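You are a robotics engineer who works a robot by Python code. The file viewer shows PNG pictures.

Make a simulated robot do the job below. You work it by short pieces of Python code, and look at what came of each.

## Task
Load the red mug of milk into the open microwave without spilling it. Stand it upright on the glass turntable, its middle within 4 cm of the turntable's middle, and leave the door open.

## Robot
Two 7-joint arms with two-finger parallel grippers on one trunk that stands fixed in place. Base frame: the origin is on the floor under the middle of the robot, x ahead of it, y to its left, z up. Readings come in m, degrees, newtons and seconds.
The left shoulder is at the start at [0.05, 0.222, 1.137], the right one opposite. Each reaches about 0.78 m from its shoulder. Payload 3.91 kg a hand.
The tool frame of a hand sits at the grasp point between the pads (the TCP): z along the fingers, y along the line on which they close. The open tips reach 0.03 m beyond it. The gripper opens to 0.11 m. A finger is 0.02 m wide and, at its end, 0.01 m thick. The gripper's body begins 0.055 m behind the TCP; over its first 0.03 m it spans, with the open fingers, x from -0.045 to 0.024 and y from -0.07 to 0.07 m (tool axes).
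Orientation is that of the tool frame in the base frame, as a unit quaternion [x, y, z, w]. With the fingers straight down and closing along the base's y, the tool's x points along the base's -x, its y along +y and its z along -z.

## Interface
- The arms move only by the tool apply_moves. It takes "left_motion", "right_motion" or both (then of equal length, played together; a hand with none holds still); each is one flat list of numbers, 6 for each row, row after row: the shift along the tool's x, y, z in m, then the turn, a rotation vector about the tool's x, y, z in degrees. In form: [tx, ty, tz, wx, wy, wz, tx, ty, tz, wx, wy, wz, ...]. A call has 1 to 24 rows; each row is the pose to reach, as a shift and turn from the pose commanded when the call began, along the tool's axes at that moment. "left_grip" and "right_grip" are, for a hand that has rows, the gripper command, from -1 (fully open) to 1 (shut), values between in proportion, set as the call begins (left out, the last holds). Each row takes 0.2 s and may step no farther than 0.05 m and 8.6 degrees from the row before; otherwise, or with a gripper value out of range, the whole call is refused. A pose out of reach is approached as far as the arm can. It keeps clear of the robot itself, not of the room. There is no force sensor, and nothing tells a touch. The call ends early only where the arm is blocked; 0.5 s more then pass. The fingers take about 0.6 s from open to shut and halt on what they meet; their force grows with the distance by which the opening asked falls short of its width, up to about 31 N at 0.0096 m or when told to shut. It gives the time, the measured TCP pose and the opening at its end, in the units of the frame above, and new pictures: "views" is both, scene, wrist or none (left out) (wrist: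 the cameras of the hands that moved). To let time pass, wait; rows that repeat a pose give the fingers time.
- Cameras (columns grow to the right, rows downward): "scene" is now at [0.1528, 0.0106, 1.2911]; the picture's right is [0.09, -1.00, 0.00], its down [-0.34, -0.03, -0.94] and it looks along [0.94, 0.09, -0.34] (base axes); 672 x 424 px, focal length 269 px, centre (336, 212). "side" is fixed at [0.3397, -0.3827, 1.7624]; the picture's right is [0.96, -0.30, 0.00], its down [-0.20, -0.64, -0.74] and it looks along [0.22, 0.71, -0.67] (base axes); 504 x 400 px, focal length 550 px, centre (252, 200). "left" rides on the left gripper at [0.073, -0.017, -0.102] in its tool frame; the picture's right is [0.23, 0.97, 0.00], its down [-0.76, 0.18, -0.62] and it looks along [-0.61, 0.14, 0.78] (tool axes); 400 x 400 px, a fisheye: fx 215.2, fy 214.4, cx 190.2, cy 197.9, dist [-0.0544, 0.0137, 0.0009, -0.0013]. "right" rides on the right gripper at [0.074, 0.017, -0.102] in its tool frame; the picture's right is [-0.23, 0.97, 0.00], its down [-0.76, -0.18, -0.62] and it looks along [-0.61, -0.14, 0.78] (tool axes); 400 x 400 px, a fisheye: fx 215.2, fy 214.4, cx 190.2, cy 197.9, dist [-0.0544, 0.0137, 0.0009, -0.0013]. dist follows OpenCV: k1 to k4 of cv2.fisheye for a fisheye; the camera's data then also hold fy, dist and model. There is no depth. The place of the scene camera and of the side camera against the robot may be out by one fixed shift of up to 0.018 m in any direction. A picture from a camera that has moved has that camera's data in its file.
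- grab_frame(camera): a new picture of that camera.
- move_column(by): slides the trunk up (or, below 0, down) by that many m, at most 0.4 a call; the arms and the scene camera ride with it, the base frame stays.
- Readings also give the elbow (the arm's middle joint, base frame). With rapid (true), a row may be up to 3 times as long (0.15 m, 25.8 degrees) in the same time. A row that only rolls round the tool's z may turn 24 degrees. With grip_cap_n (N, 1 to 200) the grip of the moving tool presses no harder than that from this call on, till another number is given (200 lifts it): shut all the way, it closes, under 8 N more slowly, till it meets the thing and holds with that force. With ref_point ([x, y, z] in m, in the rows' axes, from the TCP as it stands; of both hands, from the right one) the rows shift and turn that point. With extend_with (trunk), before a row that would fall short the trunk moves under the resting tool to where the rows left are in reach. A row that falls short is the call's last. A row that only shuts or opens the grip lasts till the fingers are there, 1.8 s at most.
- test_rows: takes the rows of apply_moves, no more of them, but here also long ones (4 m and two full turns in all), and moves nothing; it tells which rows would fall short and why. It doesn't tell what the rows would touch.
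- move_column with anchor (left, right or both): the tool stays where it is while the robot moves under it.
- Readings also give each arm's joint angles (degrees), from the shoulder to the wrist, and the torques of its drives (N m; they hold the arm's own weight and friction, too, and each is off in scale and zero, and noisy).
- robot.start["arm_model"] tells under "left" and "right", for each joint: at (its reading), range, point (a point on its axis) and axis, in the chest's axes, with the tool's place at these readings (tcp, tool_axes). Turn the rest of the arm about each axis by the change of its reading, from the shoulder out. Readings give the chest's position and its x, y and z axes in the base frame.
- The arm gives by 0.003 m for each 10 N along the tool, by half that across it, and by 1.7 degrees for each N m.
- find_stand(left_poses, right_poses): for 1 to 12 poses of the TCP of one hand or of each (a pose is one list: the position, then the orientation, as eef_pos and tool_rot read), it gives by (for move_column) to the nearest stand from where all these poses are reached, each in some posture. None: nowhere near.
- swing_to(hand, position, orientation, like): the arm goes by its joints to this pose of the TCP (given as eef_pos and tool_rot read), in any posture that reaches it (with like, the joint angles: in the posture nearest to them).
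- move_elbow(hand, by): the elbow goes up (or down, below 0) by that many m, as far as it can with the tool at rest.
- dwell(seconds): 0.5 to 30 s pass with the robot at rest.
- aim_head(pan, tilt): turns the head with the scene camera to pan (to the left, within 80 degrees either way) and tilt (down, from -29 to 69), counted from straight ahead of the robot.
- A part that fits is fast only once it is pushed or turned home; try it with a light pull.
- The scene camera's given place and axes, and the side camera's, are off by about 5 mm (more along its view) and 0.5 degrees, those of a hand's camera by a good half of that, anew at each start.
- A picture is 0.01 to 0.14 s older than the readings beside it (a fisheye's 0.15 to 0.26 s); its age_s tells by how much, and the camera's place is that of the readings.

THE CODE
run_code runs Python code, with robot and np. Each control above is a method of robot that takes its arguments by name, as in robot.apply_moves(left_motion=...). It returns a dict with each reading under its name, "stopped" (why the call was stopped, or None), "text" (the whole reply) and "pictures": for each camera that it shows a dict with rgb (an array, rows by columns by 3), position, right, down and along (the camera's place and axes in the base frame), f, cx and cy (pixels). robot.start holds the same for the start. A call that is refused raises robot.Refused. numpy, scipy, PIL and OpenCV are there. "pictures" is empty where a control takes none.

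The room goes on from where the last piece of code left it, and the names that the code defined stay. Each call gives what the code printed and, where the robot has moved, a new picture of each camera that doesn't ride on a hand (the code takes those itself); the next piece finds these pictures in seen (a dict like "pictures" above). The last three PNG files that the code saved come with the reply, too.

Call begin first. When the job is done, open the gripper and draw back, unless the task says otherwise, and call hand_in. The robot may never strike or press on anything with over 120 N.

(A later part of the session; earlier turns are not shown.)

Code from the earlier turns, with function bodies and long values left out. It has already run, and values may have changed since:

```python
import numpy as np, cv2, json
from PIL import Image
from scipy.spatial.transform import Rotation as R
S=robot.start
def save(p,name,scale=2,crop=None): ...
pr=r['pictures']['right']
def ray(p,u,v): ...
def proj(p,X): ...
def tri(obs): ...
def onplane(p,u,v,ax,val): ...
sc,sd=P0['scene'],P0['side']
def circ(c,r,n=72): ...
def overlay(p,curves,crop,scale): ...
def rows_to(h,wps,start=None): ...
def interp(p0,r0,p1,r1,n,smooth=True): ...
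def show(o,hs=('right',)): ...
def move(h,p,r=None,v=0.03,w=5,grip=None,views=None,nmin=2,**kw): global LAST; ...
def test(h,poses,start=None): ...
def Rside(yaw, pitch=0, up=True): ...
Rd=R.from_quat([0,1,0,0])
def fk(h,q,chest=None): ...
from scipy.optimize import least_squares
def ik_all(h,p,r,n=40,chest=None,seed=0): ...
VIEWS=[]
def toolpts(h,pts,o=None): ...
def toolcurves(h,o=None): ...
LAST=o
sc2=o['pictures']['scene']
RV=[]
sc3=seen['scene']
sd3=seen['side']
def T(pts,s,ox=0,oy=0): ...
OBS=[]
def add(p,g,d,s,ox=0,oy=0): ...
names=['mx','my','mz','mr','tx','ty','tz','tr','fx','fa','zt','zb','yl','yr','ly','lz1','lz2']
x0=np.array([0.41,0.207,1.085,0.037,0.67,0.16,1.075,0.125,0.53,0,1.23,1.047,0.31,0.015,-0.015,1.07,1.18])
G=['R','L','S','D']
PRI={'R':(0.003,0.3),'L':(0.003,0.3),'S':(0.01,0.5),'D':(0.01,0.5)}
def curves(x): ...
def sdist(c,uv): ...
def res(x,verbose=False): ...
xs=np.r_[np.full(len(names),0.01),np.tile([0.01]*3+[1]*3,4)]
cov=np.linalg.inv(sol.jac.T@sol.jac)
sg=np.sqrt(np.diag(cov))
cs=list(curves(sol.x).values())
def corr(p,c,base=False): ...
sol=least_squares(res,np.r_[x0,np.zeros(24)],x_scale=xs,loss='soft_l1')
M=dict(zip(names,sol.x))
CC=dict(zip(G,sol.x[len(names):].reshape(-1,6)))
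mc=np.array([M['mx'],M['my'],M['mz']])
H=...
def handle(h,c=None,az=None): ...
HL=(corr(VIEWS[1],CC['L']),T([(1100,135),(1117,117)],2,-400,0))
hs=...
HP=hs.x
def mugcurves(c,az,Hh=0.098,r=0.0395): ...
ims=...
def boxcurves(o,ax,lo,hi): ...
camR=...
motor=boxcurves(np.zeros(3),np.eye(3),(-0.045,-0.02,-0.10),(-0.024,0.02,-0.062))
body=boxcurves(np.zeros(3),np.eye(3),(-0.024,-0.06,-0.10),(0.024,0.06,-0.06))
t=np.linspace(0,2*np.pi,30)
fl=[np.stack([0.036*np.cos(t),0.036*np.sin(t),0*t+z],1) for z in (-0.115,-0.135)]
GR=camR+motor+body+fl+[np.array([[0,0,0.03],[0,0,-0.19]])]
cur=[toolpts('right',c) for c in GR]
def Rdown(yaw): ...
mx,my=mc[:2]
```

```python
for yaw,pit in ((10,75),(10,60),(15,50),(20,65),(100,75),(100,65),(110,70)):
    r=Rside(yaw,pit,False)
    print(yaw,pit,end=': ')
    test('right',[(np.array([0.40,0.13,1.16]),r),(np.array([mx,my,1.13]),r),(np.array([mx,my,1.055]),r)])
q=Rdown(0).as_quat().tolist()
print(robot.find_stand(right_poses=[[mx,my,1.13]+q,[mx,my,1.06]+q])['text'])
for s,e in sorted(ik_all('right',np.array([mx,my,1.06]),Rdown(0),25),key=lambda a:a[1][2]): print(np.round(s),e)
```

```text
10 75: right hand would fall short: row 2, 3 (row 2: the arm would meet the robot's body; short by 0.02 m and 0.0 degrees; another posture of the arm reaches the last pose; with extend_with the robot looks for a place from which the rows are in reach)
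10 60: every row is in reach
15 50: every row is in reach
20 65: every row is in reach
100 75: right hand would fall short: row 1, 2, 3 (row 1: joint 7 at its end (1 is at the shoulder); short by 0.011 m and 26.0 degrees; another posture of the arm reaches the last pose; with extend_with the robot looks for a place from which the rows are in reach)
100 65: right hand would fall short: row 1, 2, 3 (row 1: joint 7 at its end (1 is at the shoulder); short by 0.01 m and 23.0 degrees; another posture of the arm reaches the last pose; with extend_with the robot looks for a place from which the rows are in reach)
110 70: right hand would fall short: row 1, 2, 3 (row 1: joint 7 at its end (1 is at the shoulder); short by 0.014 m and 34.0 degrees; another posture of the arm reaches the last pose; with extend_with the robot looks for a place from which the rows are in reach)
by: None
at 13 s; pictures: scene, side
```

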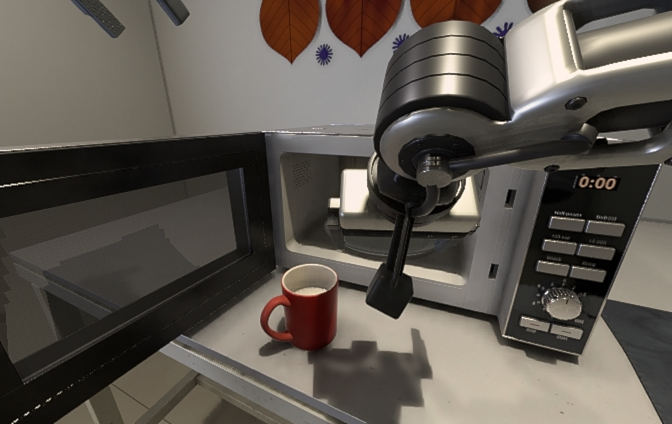

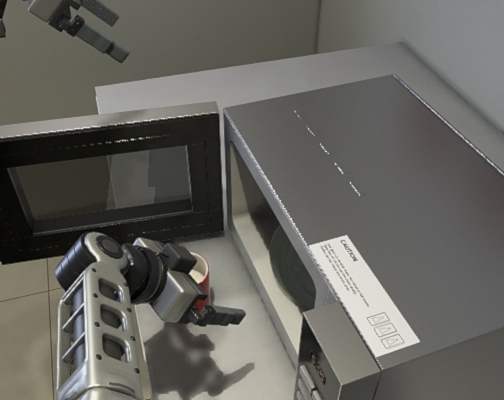

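```python
A=np.array
for py in (0.03,0.05,0.07):
    r=Rside(15,60,False); r1=Rside(-85,60,False); P=A([0.405,py,0])
    rs=Rside(22,22,False); hz=A([np.cos(np.radians(22)),np.sin(np.radians(22)),0]); g=P+[0,0,1.047]-0.008*hz; r2=Rside(18,22,False)
    print(py,end=': ')
    test('right',[(A([0.39,0.13,1.16]),r),(A([mx-0.02,my-0.005,1.135]),r),(A([mx,my,1.062]),r),(A([mx,my,1.08]),r),(P+[0,0.03,1.08],r),(P+[0,0,1.08],Rside(-35,60,False)),(P+[0,0,1.08],r1),(P+[0,0,1.062],r1),(P+[0,0.02,1.15],r1),(P+[0,0,1.15],Rside(-30,50,False)),(g-0.03*hz+[0,0,0.09],rs),(g-0.03*hz+[0,0,0.01],rs),(g,rs),(g+[0,0,0.09],rs),(A([0.46,0.10,1.137]),r2),(A([0.665,0.166,1.137]),r2),(A([0.665,0.166,1.11]),r2)])
```

```text
0.03: every row is in reach
0.05: right hand would fall short: row 9 (row 9: the arm would meet the robot's body; short by 0.033 m and 0.0 degrees; another posture of the arm reaches the last pose; with extend_with the robot looks for a place from which the rows are in reach)
0.07: right hand would fall short: row 9, 10 (row 9: the arm would meet the robot's body; short by 0.068 m and 0.0 degrees; another posture of the arm reaches the last pose; with extend_with the robot looks for a place from which the rows are in reach)
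at 13 s; pictures: scene, side
```

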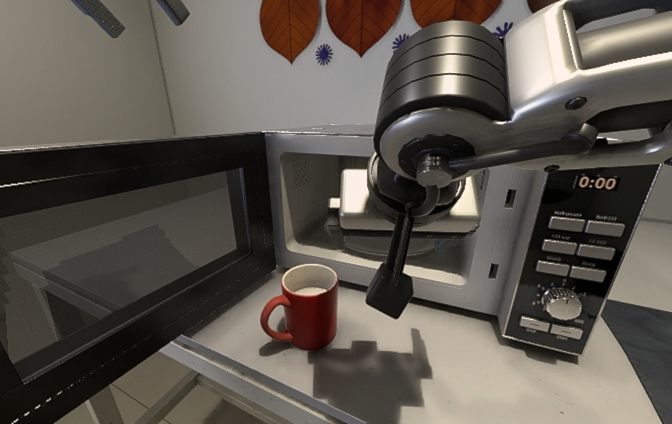

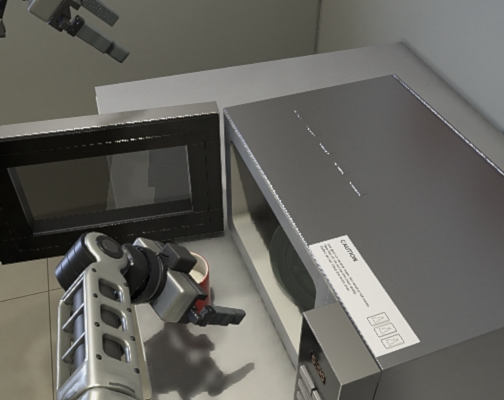

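```python
rT=Rside(15,60,False)
def wrist():
    v=robot.grab_frame(camera='right')['pictures']['right']; v['tcp']=A(LAST['right_eef_pos']); v['rot']=R.from_quat(LAST['right_tool_rot']); return v
move('right',[0.39,0.13,1.16],rT)
move('right',[mx-0.02,my-0.005,1.135],rT,v=0.02)
v=wrist(); RV.append(v)
Image.fromarray(overlay(corr(v,CC['R']),mugcurves(mc,HP[0],0.096),(0,0,400,300),3)).save('a.png')
```

```text
t 14.0 stopped None chest [-0.0008, -0.0, 1.1379]
  right [0.3893, 0.1288, 1.1583] [-0.128, 0.958, 0.034, 0.255] open 0.1102 elbow [0.2754, -0.1834, 1.33] 
   q [130.8, -3.8, -94.0, 87.5, -78.0, 78.4, -103.0] tq [9.17, 3.87, 4.5, -4.24, -0.41, -0.02, 0.04]
   err 0.0022 0.29
t 15.7 stopped None chest [-0.0009, 0.0001, 1.1379]
  right [0.3809, 0.2009, 1.1335] [-0.128, 0.958, 0.034, 0.256] open 0.1102 elbow [0.2648, -0.1124, 1.3113] 
   q [129.4, -18.0, -95.6, 74.0, -78.1, 76.9, -102.4] tq [9.37, 5.1, 4.13, -4.61, -0.46, -0.01, -0.01]
   err 0.0024 0.23
at 16 s; pictures: scene, side, a.png
```

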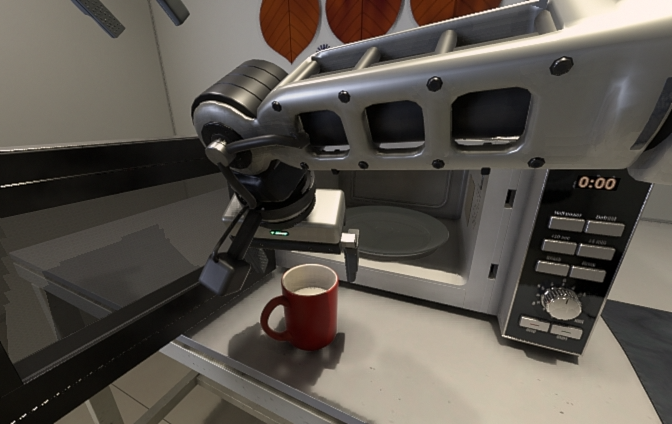

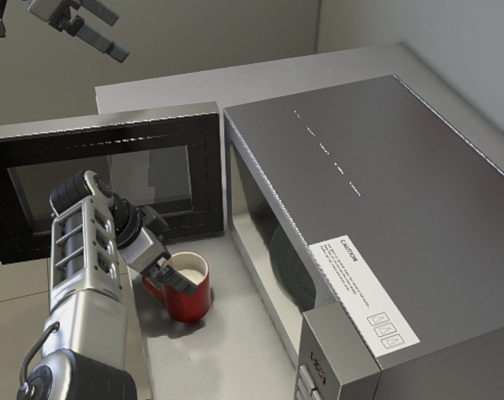

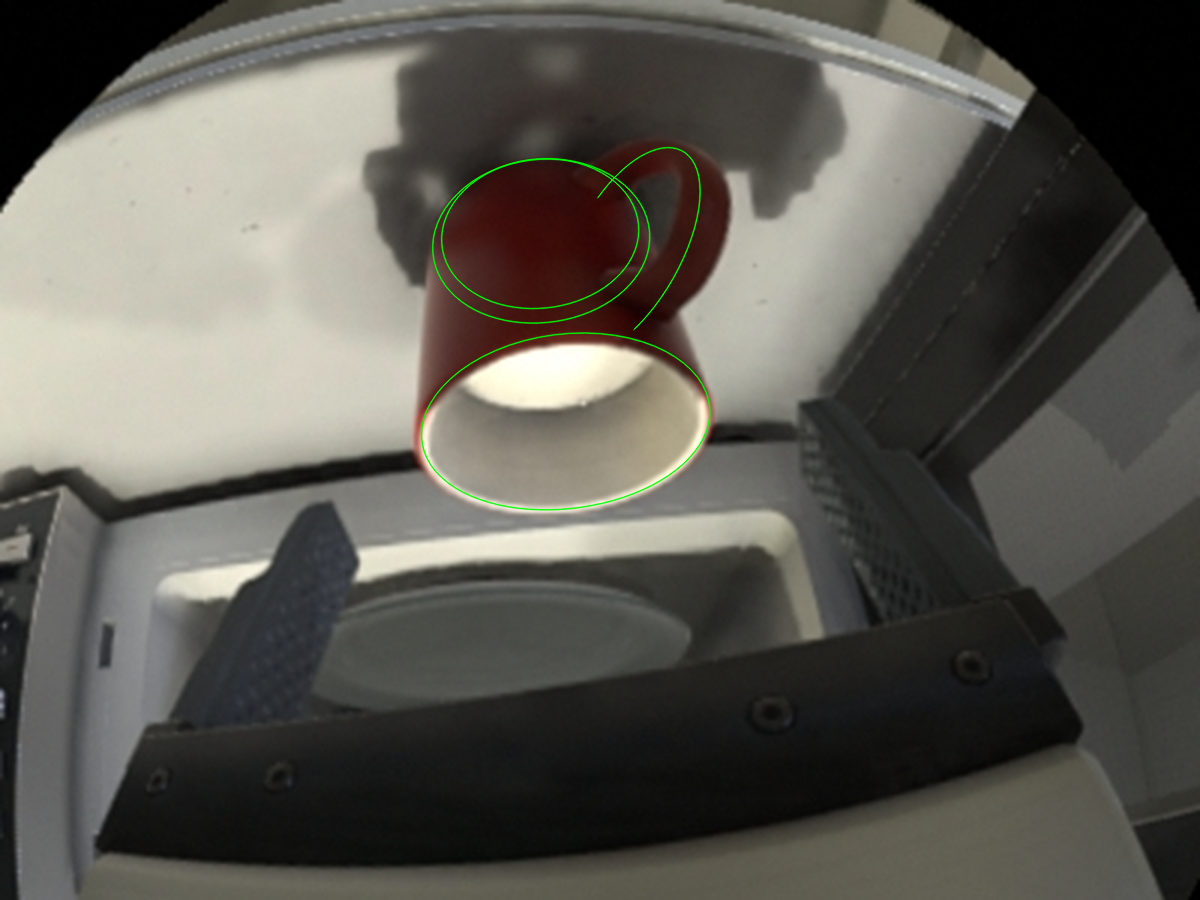

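```python
tips=A([[0.01,0.0551,0.03],[-0.01,0.0551,0.03],[0.01,-0.0551,0.03],[-0.01,-0.0551,0.03]])
tw=v['rot'].apply(tips)+v['tcp']
print(proj(v,tw)*3, proj(corr(v,CC['R']),tw)*3)
cur=[v['rot'].apply(A([[0.01,y,-0.055],[0.01,y,0.03],[-0.01,y,0.03],[-0.01,y,-0.055]]))+v['tcp'] for y in (-0.0551,0.0551)]
Image.fromarray(overlay(corr(v,CC['R']),cur,(50,110,350,260),5)).save('a.png')
S0=dict(S)
cur=[toolpts('right',[[0.01,y,-0.055],[0.01,y,0.03],[-0.01,y,0.03],[-0.01,y,-0.055]],S) for y in (-0.0551,0.0551,-0.0651,0.0651)]
Image.fromarray(overlay(corr(sc,CC['S']),cur,(260,0,672,200),3.5)).save('b.png')
```

```text
[[797.5527 419.3775]
 [801.5827 492.7078]
 [347.7666 511.0621]
 [377.5508 573.3852]] [[797.9676 429.5833]
 [801.9293 501.0722]
 [358.7226 517.4624]
 [387.3159 578.6311]]
at 16 s; pictures: a.png, b.png
```

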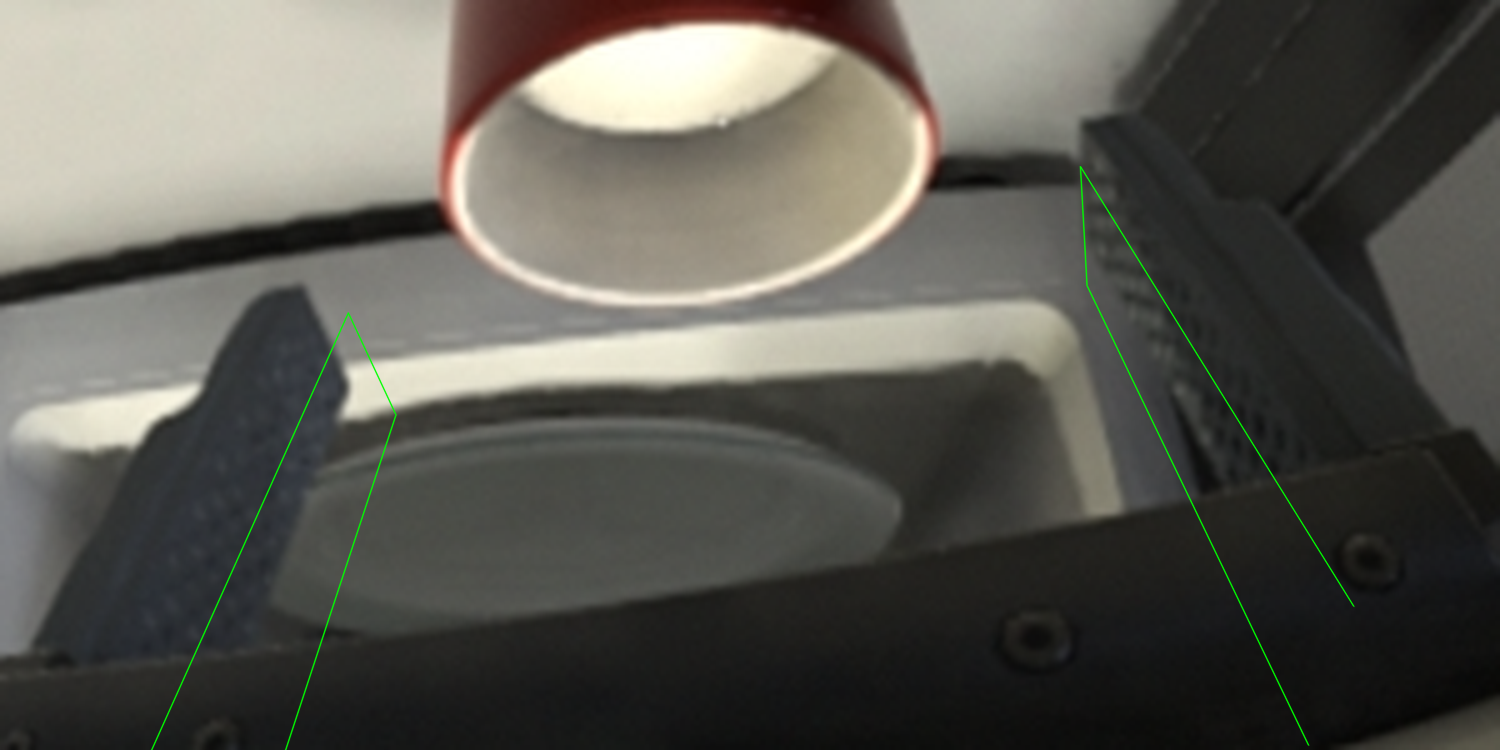

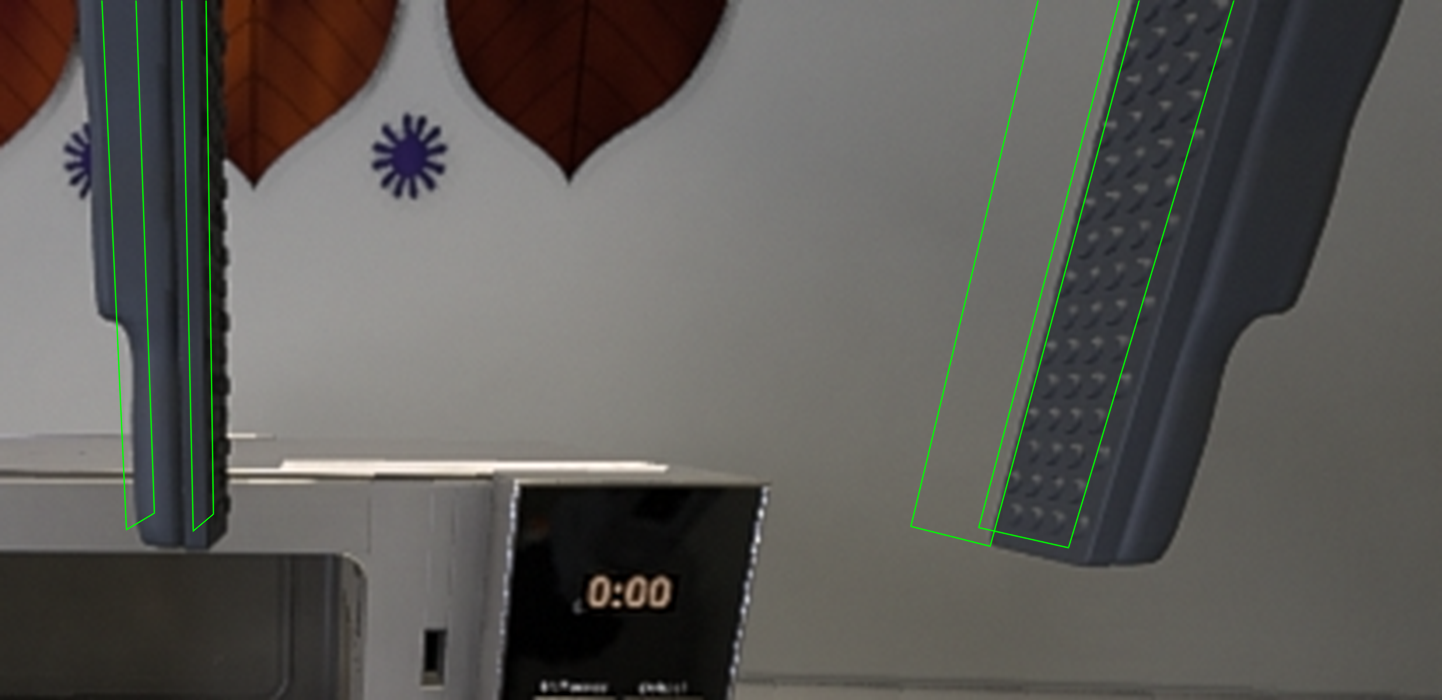

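```python
FIX=[(v,'R',v['rot'].apply(A([[0.01,0.0558,0.03],[0.01,-0.0558,0.03],[-0.01,-0.0558,0.03]]))+v['tcp'],T([(1081,121),(302,287),(348,388)],5,50,110),1.0),
(sc,'S',toolpts('right',[[-0.01,-0.0558,0.03],[0.01,-0.0558,0.03],[0.01,0.0558,0.03],[-0.01,0.0558,0.03]],S),T([(990,541),(1088,565),(211,548),(225,532)],3.5,260,0),2.5)]
add(v,'R',dict(rim=[(455,185),(660,301),(928,148),(520,270),(820,265)],tt=[(900,508),(600,419),(450,432),(780,442),(500,612)],bot=[(500,347),(750,317),(950,302)]),5,50,110)
add(v,'R',dict(l1=[(106,645)]),3)
_res=res
def res2(x,verbose=False):
    C=dict(zip(G,x[len(names):].reshape(-1,6)))
    ex=[((proj(corr(p,C[g]),X)-uv)/s).ravel() for p,g,X,uv,s in FIX]
    if verbose: print(ex)
    return np.concatenate([_res(x,verbose)]+ex)
def fit(verbose=False):
    global sol,M,CC,mc
    sol=least_squares(res2,np.r_[x0,np.zeros(24)],x_scale=xs,loss='soft_l1')
    M=dict(zip(names,sol.x)); print({k:round(float(v),4) for k,v in M.items()})
    CC=dict(zip(G,sol.x[len(names):].reshape(-1,6))); print(CC)
    mc=A([M['mx'],M['my'],M['mz']])
    if verbose: res2(sol.x,True)
fit(True)
```

```text
{'mx': 0.4073, 'my': 0.209, 'mz': 1.0849, 'mr': 0.0376, 'tx': 0.6857, 'ty': 0.1779, 'tz': 1.0632, 'tr': 0.1365, 'fx': 0.5304, 'fa': -0.0668, 'zt': 1.2385, 'zb': 1.0457, 'yl': 0.329, 'yr': 0.0039, 'ly': -0.0261, 'lz1': 1.0811, 'lz2': 1.194}
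{'R': array([ 0.002 ,  0.0041,  0.0028,  0.6284,  0.3069, -0.1178]), 'L': array([ 0.0035, -0.0015, -0.0011,  0.6128,  0.1208,  0.2866]), 'S': array([-0.0136, -0.0033,  0.0119, -0.3985, -0.2071, -0.2481]), 'D': array([ 0.0033,  0.0046,  0.0042,  0.0258, -0.226 , -0.3349])}
[array([-2.1964,  0.9899,  0.2653, -0.5505,  1.0638,  0.548 ]), array([-0.6865,  0.3471, -0.9411,  0.3569,  0.2202,  0.2258,  0.8256,
       -0.2488])]
R rim [-0.3 -0.1  0.2  0.  -1.4 -0.   0.9  0.2]
R l1 [ 0.3 -0.2]
R l2 [ 0.4 -0.1]
R tt [-0.3 -0.6  0.9 -1.   0.3  1.3  1.3]
R bot [-0.5 -1.3  0.3]
R rgt [0.1 0.5 1.3]
R lft [0.4 0.4 1. ]
R top [0.6]
R rim [ 0.2  0.9  0.2 -0.6 -1.   1.6 -0.   0. ]
R l1 [0.2 0.9]
R l2 [-0.1  1. ]
R tt [ 0.3  0.1  0.1  0.1  1.  -0.5  1.8  2.1  1.   0.2]
R bot [-0.9 -0.8 -0.5]
R rgt [ 0.  -0.2  0.4]
R lft [-1.8 -1.5 -0.1]
R rim [ 0.8 -0.2 -0.4  0.   0.5 -0.6 -1.3  0.2]
R l1 [-1.5 -0.1]
R tt [-0.8  0.6  1.1  1.8  2.5  0.1 -1.4  0.8  0.3 -2.5]
R bot [1.8 1.1 0.4 0. ]
S rim [-0.9 -0.4  0.8 -0.4 -0.7 -0.8]
S tt [-1.7  0.3  0.   0.  -0.6 -1.8  0.3  0.7]
S l1 [-0.5 -0. ]
S l2 [-0.5  0.3]
S top [-0.2  0.4  0.3]
S bot [ 0.2 -0.  -0.2]
S lft [ 1.4  0.4 -0.2]
S rgt [ 0.6  0.4 -0. ]
D rim [-0.3 -0.1 -0.2  0.1]
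D tt [-0.4  0.2 -0.3]
D top [ 0.1 -0.1 -0. ]
D bot [ 0.6 -0.5 -0.3]
D lft [ 0.  -0.3]
L top [ 0.2 -0.3 -0.6]
L bot [0.5 0.4 0.9]
L lft [-0.7  2.6]
L rgt [-1.1 -1.5]
L rim [ 0.3  0.4  0.2 -0.2]
L l1 [0.8 0.2]
L l2 [0.5 0.4]
S rim [ 1.5 -1.  -0.4  0.1]
S tt [ 0.6 -0.9 -0.3  0.8]
S l1 [ 0.3 -0.2]
S l2 [1.  0.6]
S top [-0.7 -0.1  0.1]
S bot [ 0.1  0.1 -0.3]
S lft [-1.3 -0.8]
S rgt [-2.  -2.5]
R rim [ 0.2  0.2  1.1 -0.1  0.1]
R tt [-1.   1.4  1.5 -0.9 -5.9]
R bot [ 0.4 -0.6 -0.3]
R l1 [ 0.1 -0.7]
at 16 s; pictures: none, as the robot has not moved
```

```python
g1=A([mc[0],mc[1],1.066])
o=test('right',[(g1+[-0.012,-0.003,0.035],rT),(g1,rT),(g1+[0,0,0.02],rT)])
if 'every row' in o['text']:
    move('right',g1+[-0.012,-0.003,0.035],rT,v=0.015)
    v=wrist(); RV.append(v)
    Image.fromarray(overlay(corr(v,CC['R']),mugcurves(mc,HP[0],0.096),(0,0,400,300),3)).save('a.png')
```

```text
every row is in reach
t 16.9 stopped None chest [-0.0008, 0.0001, 1.1379]
  right [0.3951, 0.2068, 1.0999] [-0.128, 0.958, 0.034, 0.256] open 0.1102 elbow [0.2724, -0.1042, 1.2955] 
   q [125.8, -19.5, -99.0, 73.5, -80.8, 73.6, -101.5] tq [9.39, 5.53, 3.84, -4.25, -0.51, -0.17, 0.11]
   err 0.0014 0.23
at 17 s; pictures: scene, side, a.png
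```

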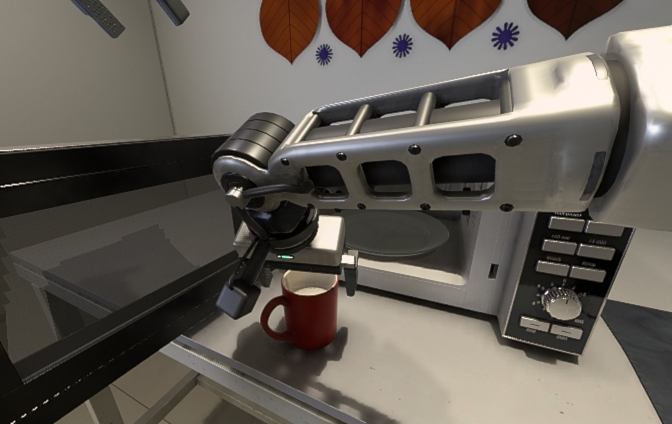

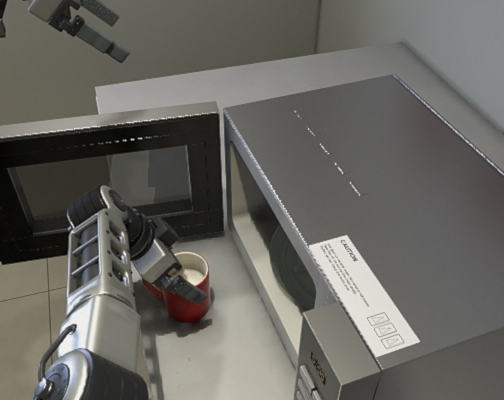

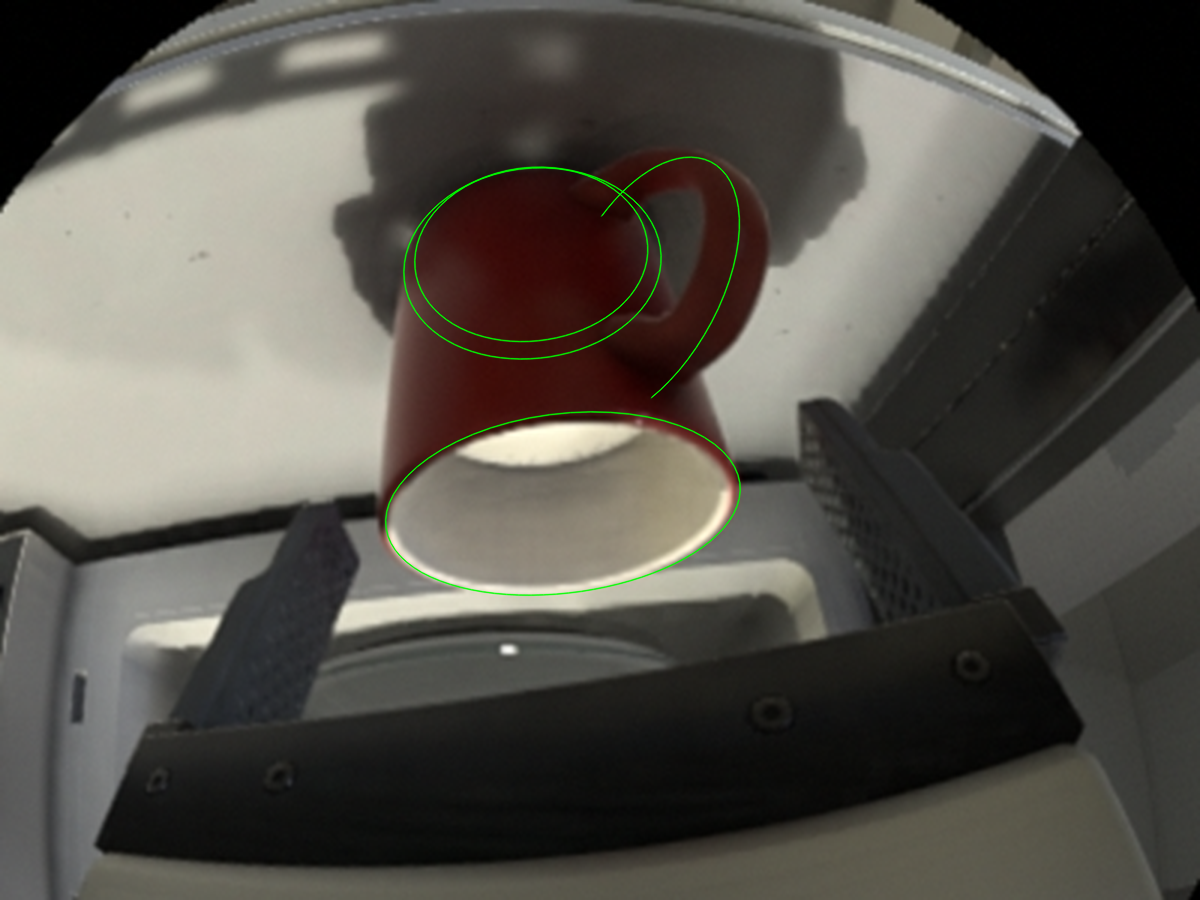

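```python
g1=A([mc[0],mc[1]-0.001,1.065])
move('right',g1,rT,v=0.012)
v=wrist(); RV.append(v)
Image.fromarray(overlay(corr(v,CC['R']),mugcurves(mc,HP[0],0.096),(0,0,400,300),3)).save('a.png')
save(robot.grab_frame(camera='side')['pictures']['side'],'b.png',5,(100,200,260,360))
```

```text
t 18.1 stopped None chest [-0.0007, 0.0002, 1.1379]
  right [0.4073, 0.2072, 1.0632] [-0.128, 0.958, 0.034, 0.255] open 0.1102 elbow [0.2818, -0.0997, 1.2781] 
   q [122.1, -20.7, -102.6, 73.5, -83.6, 70.3, -100.1] tq [9.6, 4.72, 4.05, -4.11, -0.46, -0.14, 0.01]
   err 0.002 0.29
at 18 s; pictures: scene, side, a.png, b.png
```

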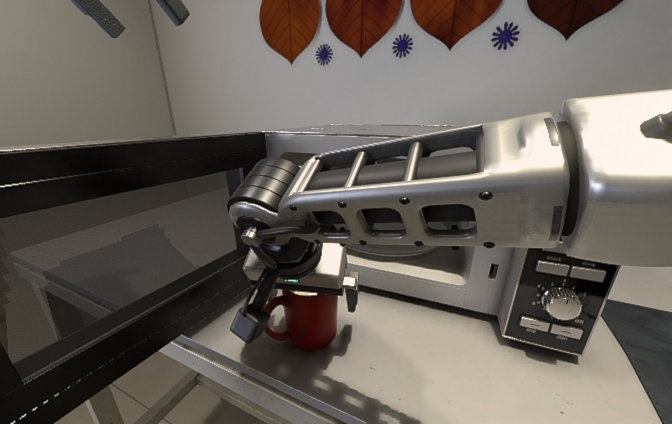

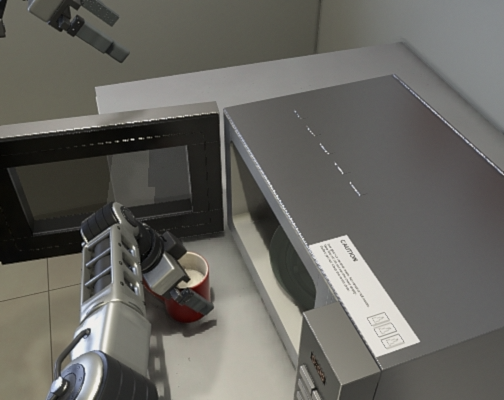

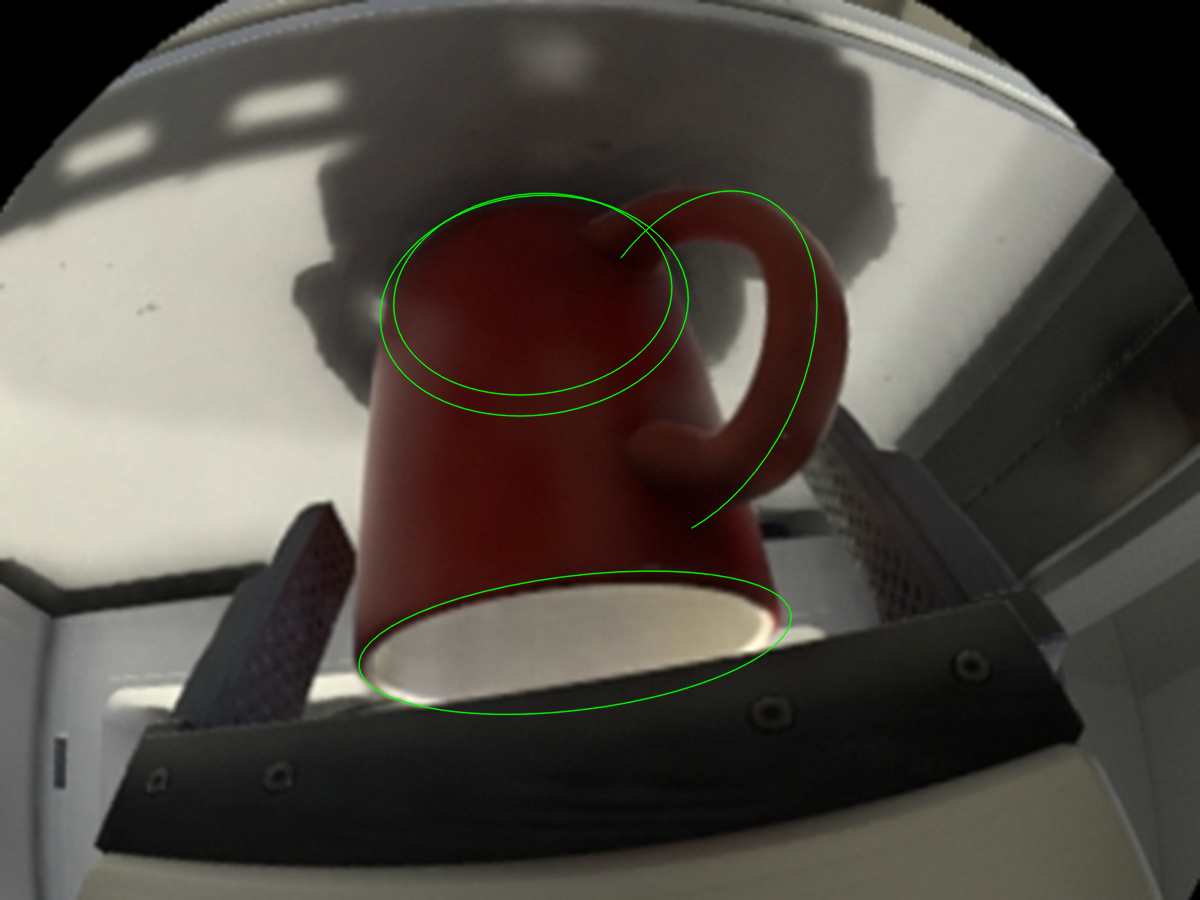

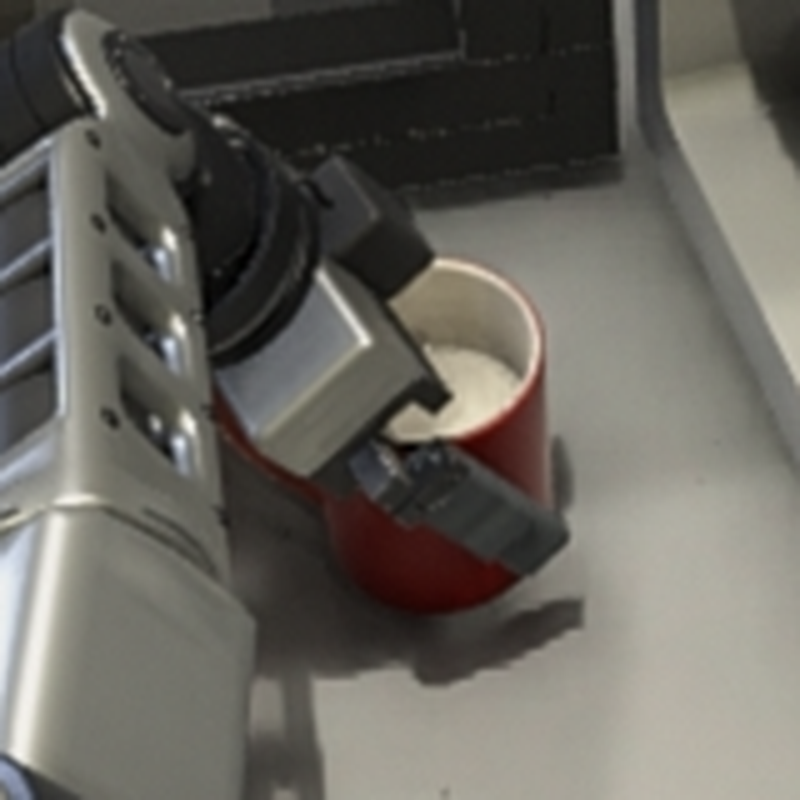

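```python
def grip(g,cap=None,n=3):
    global LAST
    kw={} if cap is None else dict(grip_cap_n=cap)
    o=robot.apply_moves(right_motion=[0.0]*6*n,right_grip=g,**kw); LAST=o; show(o); return o
grip(-0.62)
grip(1,6,8)
grip(1,200,4)
vg=wrist(); ZG1=LAST['right_eef_pos'][2]
if 0.07<LAST['right_opening']<0.085:
    move('right',g1+[0,0,0.02],rT,v=0.006)
vl=wrist()
Image.fromarray(np.hstack([vg['rgb'][:300],vl['rgb'][:300]])).resize((1600,600),Image.LANCZOS).save('a.png')
```

```text
t 19.1 stopped None chest [-0.0008, 0.0001, 1.1379]
  right [0.4073, 0.2072, 1.0632] [-0.128, 0.958, 0.034, 0.255] open 0.0891 elbow [0.2818, -0.0997, 1.2781] 
   q [122.1, -20.7, -102.6, 73.5, -83.6, 70.2, -100.1] tq [9.95, 4.82, 3.96, -3.85, -0.44, -0.06, 0.03]
t 21.7 stopped None chest [-0.0008, 0.0001, 1.1379]
  right [0.4074, 0.2071, 1.0633] [-0.129, 0.958, 0.035, 0.255] open 0.0793 elbow [0.2818, -0.0997, 1.2781] 
   q [122.1, -20.6, -102.6, 73.6, -83.6, 70.2, -100.1] tq [10.13, 4.84, 4.31, -4.09, -0.49, -0.08, 0.06]
t 22.6 stopped None chest [-0.0008, 0.0001, 1.1379]
  right [0.4074, 0.2071, 1.0633] [-0.129, 0.958, 0.035, 0.255] open 0.079 elbow [0.2818, -0.0997, 1.2781] 
   q [122.1, -20.6, -102.6, 73.6, -83.6, 70.2, -100.1] tq [9.98, 4.94, 4.28, -3.8, -0.47, -0.07, 0.01]
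t 24.0 stopped None chest [-0.0005, 0.0002, 1.1379]
  right [0.4054, 0.2081, 1.0838] [-0.128, 0.958, 0.034, 0.255] open 0.079 elbow [0.2773, -0.1019, 1.2856] 
   q [123.5, -20.2, -100.7, 72.1, -82.2, 72.2, -102.1] tq [11.99, 5.81, 5.55, -4.61, -0.73, -0.08, 0.09]
   err 0.0023 0.29
at 24 s; pictures: scene, side, a.png
```

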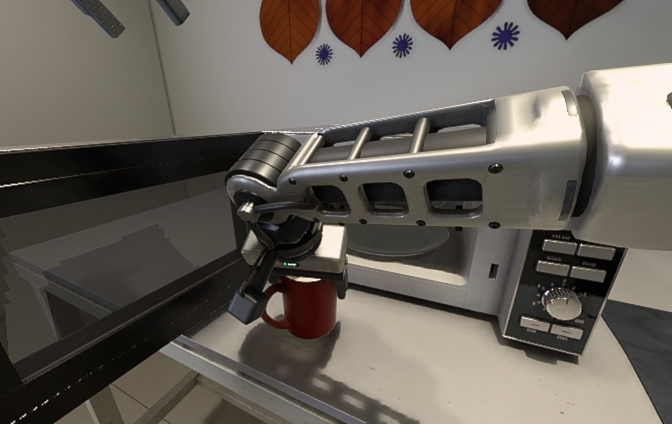

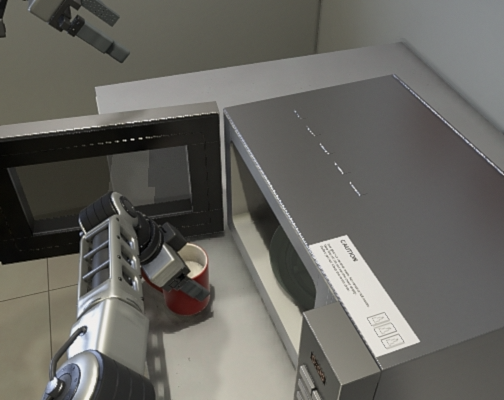

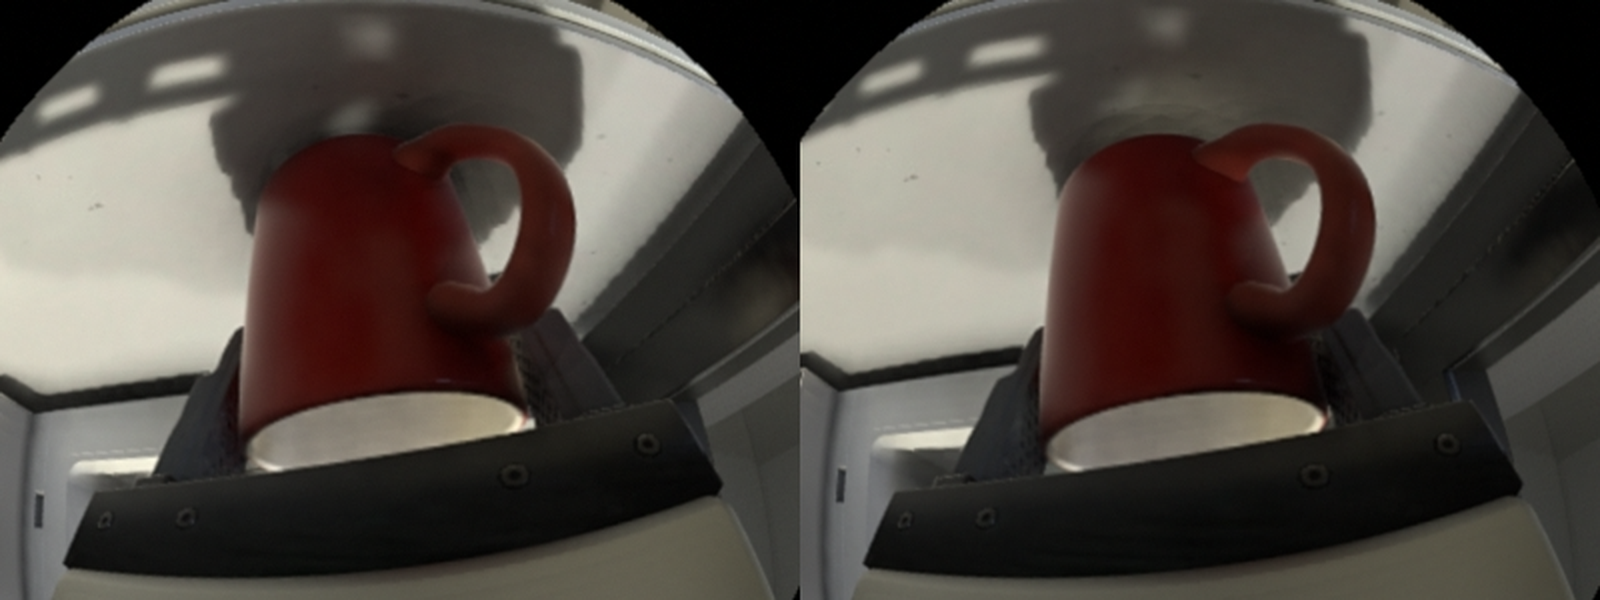

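```python
P2=A([0.405,0.025,0]); rT2=Rside(-83,60,False)
o=test('right',[(P2+[0,0.02,1.085],rT),(P2+[0,0,1.085],Rside(-35,60,False)),(P2+[0,0,1.085],rT2),(P2+[0,0,1.064],rT2),(P2+[0,0.015,1.15],rT2)])
if 'every row' in o['text']:
    move('right',P2+[0,0,1.085],rT,v=0.014)
    move('right',P2+[0,0,1.085],Rside(-35,60,False),w=3.5)
    move('right',P2+[0,0,1.085],rT2,w=3.5)
    v=wrist(); save(v,'a.png',2,(0,0,400,300))
```

```text
every row is in reach
t 28.6 stopped None chest [-0.0005, 0.0001, 1.1377]
  right [0.4043, 0.0246, 1.0828] [-0.125, 0.958, 0.033, 0.255] open 0.079 elbow [0.2811, -0.278, 1.3166] 
   q [128.5, 14.6, -105.0, 111.8, -86.7, 67.8, -97.3] tq [12.22, 2.77, 6.19, -4.33, -0.77, -0.07, 0.09]
   err 0.0023 0.24
t 33.4 stopped None chest [-0.0005, 0.0001, 1.1375]
  right [0.4031, 0.0236, 1.0834] [0.289, 0.921, -0.078, 0.247] open 0.079 elbow [0.2749, -0.1909, 1.3333] 
   q [132.3, -2.0, -109.5, 95.8, -73.6, 85.7, -57.1] tq [10.92, 3.91, 4.75, -4.76, -0.76, 0.54, 0.06]
   err 0.0029 0.16
t 38.0 stopped None chest [-0.0004, 0.0001, 1.1377]
  right [0.4057, 0.0244, 1.0841] [0.64, 0.724, -0.172, 0.193] open 0.079 elbow [0.2761, -0.1417, 1.31] 
   q [128.6, -12.6, -116.1, 72.3, -55.5, 101.7, -27.7] tq [12.42, 4.5, 3.59, -5.07, -0.43, 0.79, 0.11]
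   err 0.0013 0.13
at 38 s; pictures: scene, side, a.png
```

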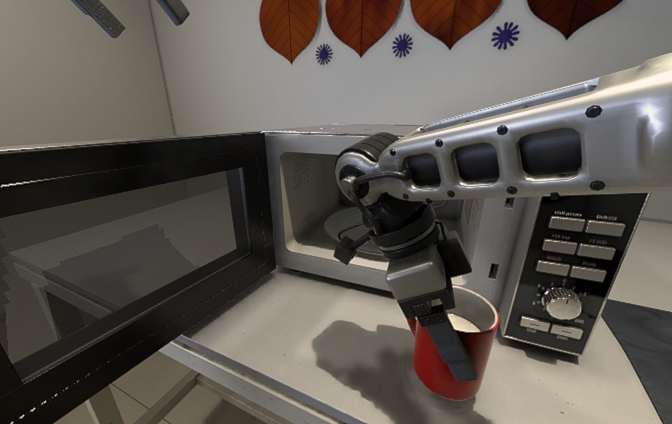

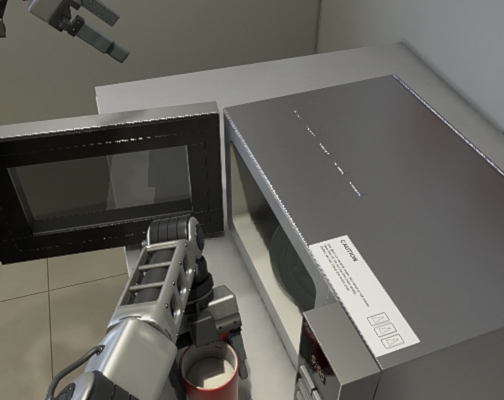

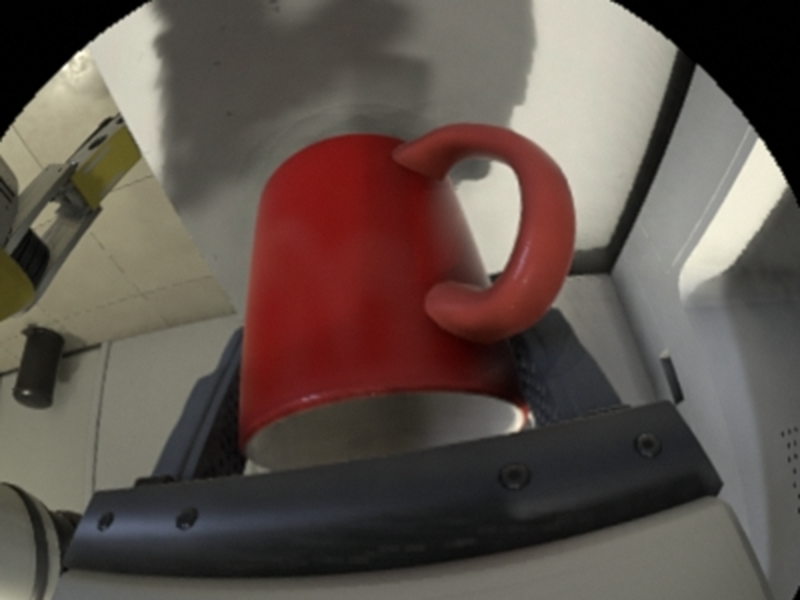

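```python
move('right',P2+[0,0,1.069],rT2,v=0.006)
move('right',P2+[0,0,1.0645],rT2,v=0.002)
if LAST['right_eef_pos'][2]>1.0638:
    move('right',P2+[0,0,1.063],rT2,v=0.002)
PUT=A(LAST['right_eef_pos'])
grip(-0.52,n=3)
grip(-1,n=3)
va=wrist()
move('right',P2+[0,0.012,1.15],rT2,v=0.015)
v=wrist(); RV2=[va,v]
Image.fromarray(np.hstack([va['rgb'][:300],v['rgb'][:300]])).resize((1600,600),Image.LANCZOS).save('a.png')
```

```text
t 39.2 stopped None chest [-0.0005, 0.0001, 1.1376]
  right [0.404, 0.0247, 1.0687] [0.639, 0.724, -0.172, 0.194] open 0.079 elbow [0.2789, -0.1376, 1.3059] 
   q [128.0, -13.1, -117.6, 73.8, -55.4, 99.2, -26.8] tq [12.5, 4.49, 3.7, -5.36, -0.36, 0.83, 0.01]
   err 0.0011 0.15
t 40.2 stopped None chest [-0.0006, 0.0001, 1.1376]
  right [0.4044, 0.0233, 1.064] [0.638, 0.725, -0.171, 0.194] open 0.079 elbow [0.2821, -0.1359, 1.3034] 
   q [127.6, -13.1, -117.9, 74.0, -55.6, 98.7, -26.6] tq [12.18, 4.94, 3.39, -4.54, -0.49, 0.73, 0.11]
   err 0.0019 0.3
t 40.7 stopped None chest [-0.0008, -0.0001, 1.1377]
  right [0.4043, 0.0234, 1.0641] [0.64, 0.724, -0.172, 0.194] open 0.079 elbow [0.2821, -0.1359, 1.3034] 
   q [127.5, -13.2, -117.9, 73.9, -55.6, 98.8, -26.6] tq [10.76, 3.36, 3.51, -4.44, -0.19, 0.37, 0.1]
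   err 0.0021 0.07
t 41.9 stopped None chest [-0.0008, 0.0001, 1.1376]
  right [0.4051, 0.0242, 1.0623] [0.64, 0.724, -0.172, 0.194] open 0.0842 elbow [0.2858, -0.1379, 1.3025] 
   q [127.3, -13.2, -118.0, 74.0, -55.7, 98.6, -26.4] tq [11.05, 3.77, 3.36, -4.15, -0.2, 0.45, 0.07]
t 42.9 stopped None chest [-0.0008, 0.0001, 1.1376]
  right [0.4052, 0.0242, 1.0622] [0.64, 0.724, -0.172, 0.194] open 0.1099 elbow [0.2858, -0.1379, 1.3025] 
   q [127.3, -13.3, -118.0, 74.0, -55.7, 98.6, -26.4] tq [10.81, 4.07, 3.36, -4.11, -0.24, 0.45, 0.03]
t 45.3 stopped None chest [-0.0008, 0.0001, 1.1376]
  right [0.4024, 0.0365, 1.1505] [0.638, 0.725, -0.171, 0.195] open 0.1099 elbow [0.264, -0.1254, 1.3259] 
   q [132.9, -15.1, -112.8, 62.4, -53.6, 110.4, -33.4] tq [10.91, 4.6, 2.83, -4.49, -0.22, 0.45, 0.03]
   err 0.0027 0.33
at 45 s; pictures: scene, side, a.png
```

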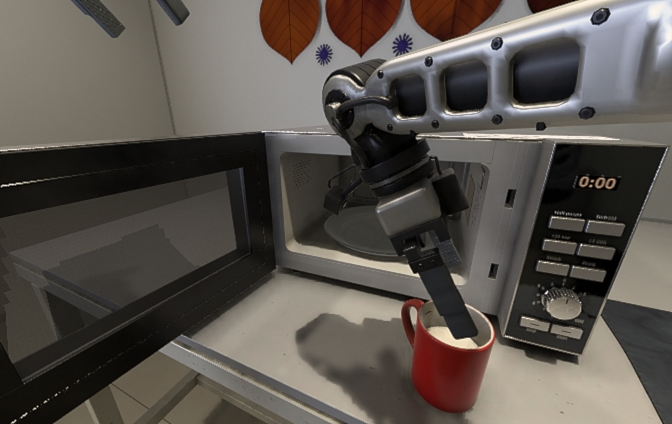

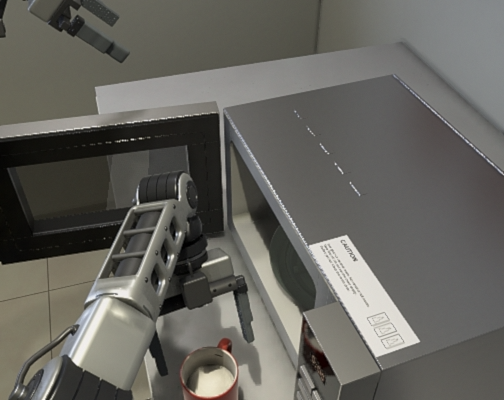

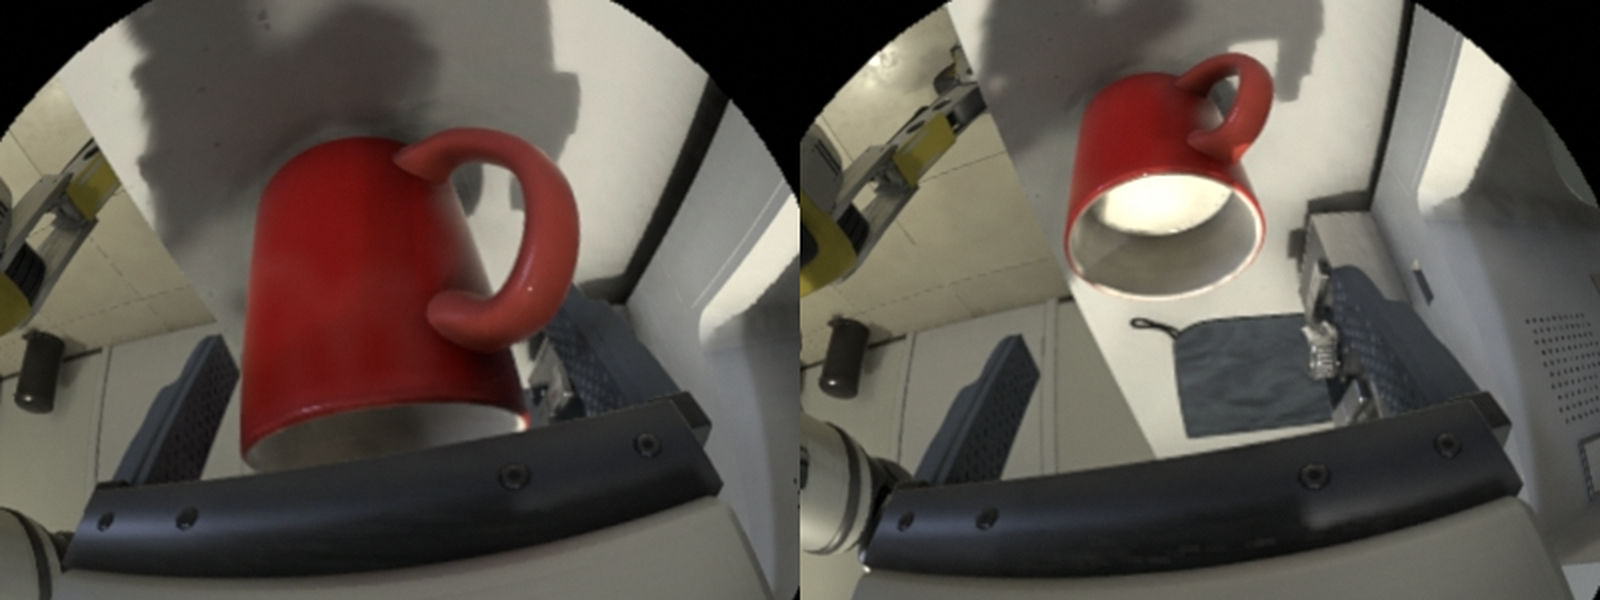

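```python
path=[(A([0.40,0.05,1.18]),Rside(-30,60,False)),(A([0.42,0.12,1.19]),Rside(12,45,False)),(A([0.48,0.19,1.18]),Rside(15,30,False)),(A([0.51,0.20,1.12]),Rside(15,22,False))]
o=test('right',path)
RV3=[]
if 'every row' in o['text']:
    for p,r in path:
        move('right',p,r,v=0.025); RV3.append(wrist())
    cs=list(curves(sol.x).values())[1:]
    for i in (1,2,3):
        Image.fromarray(overlay(corr(RV3[i],CC['R']),cs,(50,40,350,260),4)).save(f'r{i}.png')
```

```text
every row is in reach
t 48.9 stopped None chest [-0.0008, -0.0, 1.138]
  right [0.3987, 0.0502, 1.1801] [0.252, 0.932, -0.067, 0.251] open 0.1099 elbow [0.2507, -0.1831, 1.3521] 
   q [137.8, -3.7, -101.1, 83.2, -69.0, 95.3, -70.1] tq [9.4, 3.79, 4.17, -4.45, -0.49, 0.1, 0.03]
   err 0.0013 0.28
t 51.9 stopped None chest [-0.0008, 0.0002, 1.1375]
  right [0.4181, 0.1204, 1.188] [-0.096, 0.919, 0.039, 0.38] open 0.1099 elbow [0.2566, -0.1954, 1.3505] 
   q [136.2, -1.6, -97.9, 92.0, -88.8, 73.6, -95.2] tq [8.82, 3.98, 4.25, -5.12, -0.66, 0.05, 0.12]
   err 0.0028 0.15
t 53.5 stopped None chest [-0.0008, 0.0001, 1.1375]
  right [0.4799, 0.1896, 1.1791] [-0.115, 0.859, 0.063, 0.495] open 0.1099 elbow [0.2658, -0.1299, 1.3211] 
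   q [131.9, -14.2, -105.4, 78.5, -106.0, 63.5, -90.7] tq [9.73, 5.35, 3.63, -4.78, -0.8, -0.06, 0.08]
   err 0.001 0.36
t 55.0 stopped None chest [0.0006, -0.0003, 1.1366]
  right [0.5082, 0.2002, 1.1205] [-0.107, 0.823, 0.073, 0.553] open 0.1099 elbow [0.2866, -0.1104, 1.286] 
   q [124.2, -18.1, -113.1, 78.6, -124.0, 60.9, -76.6] tq [10.62, 4.39, 4.11, -4.63, -0.76, 0.22, 0.09]
   err 0.0019 0.24
at 55 s; pictures: scene, side, r1.png, r2.png, r3.png
```

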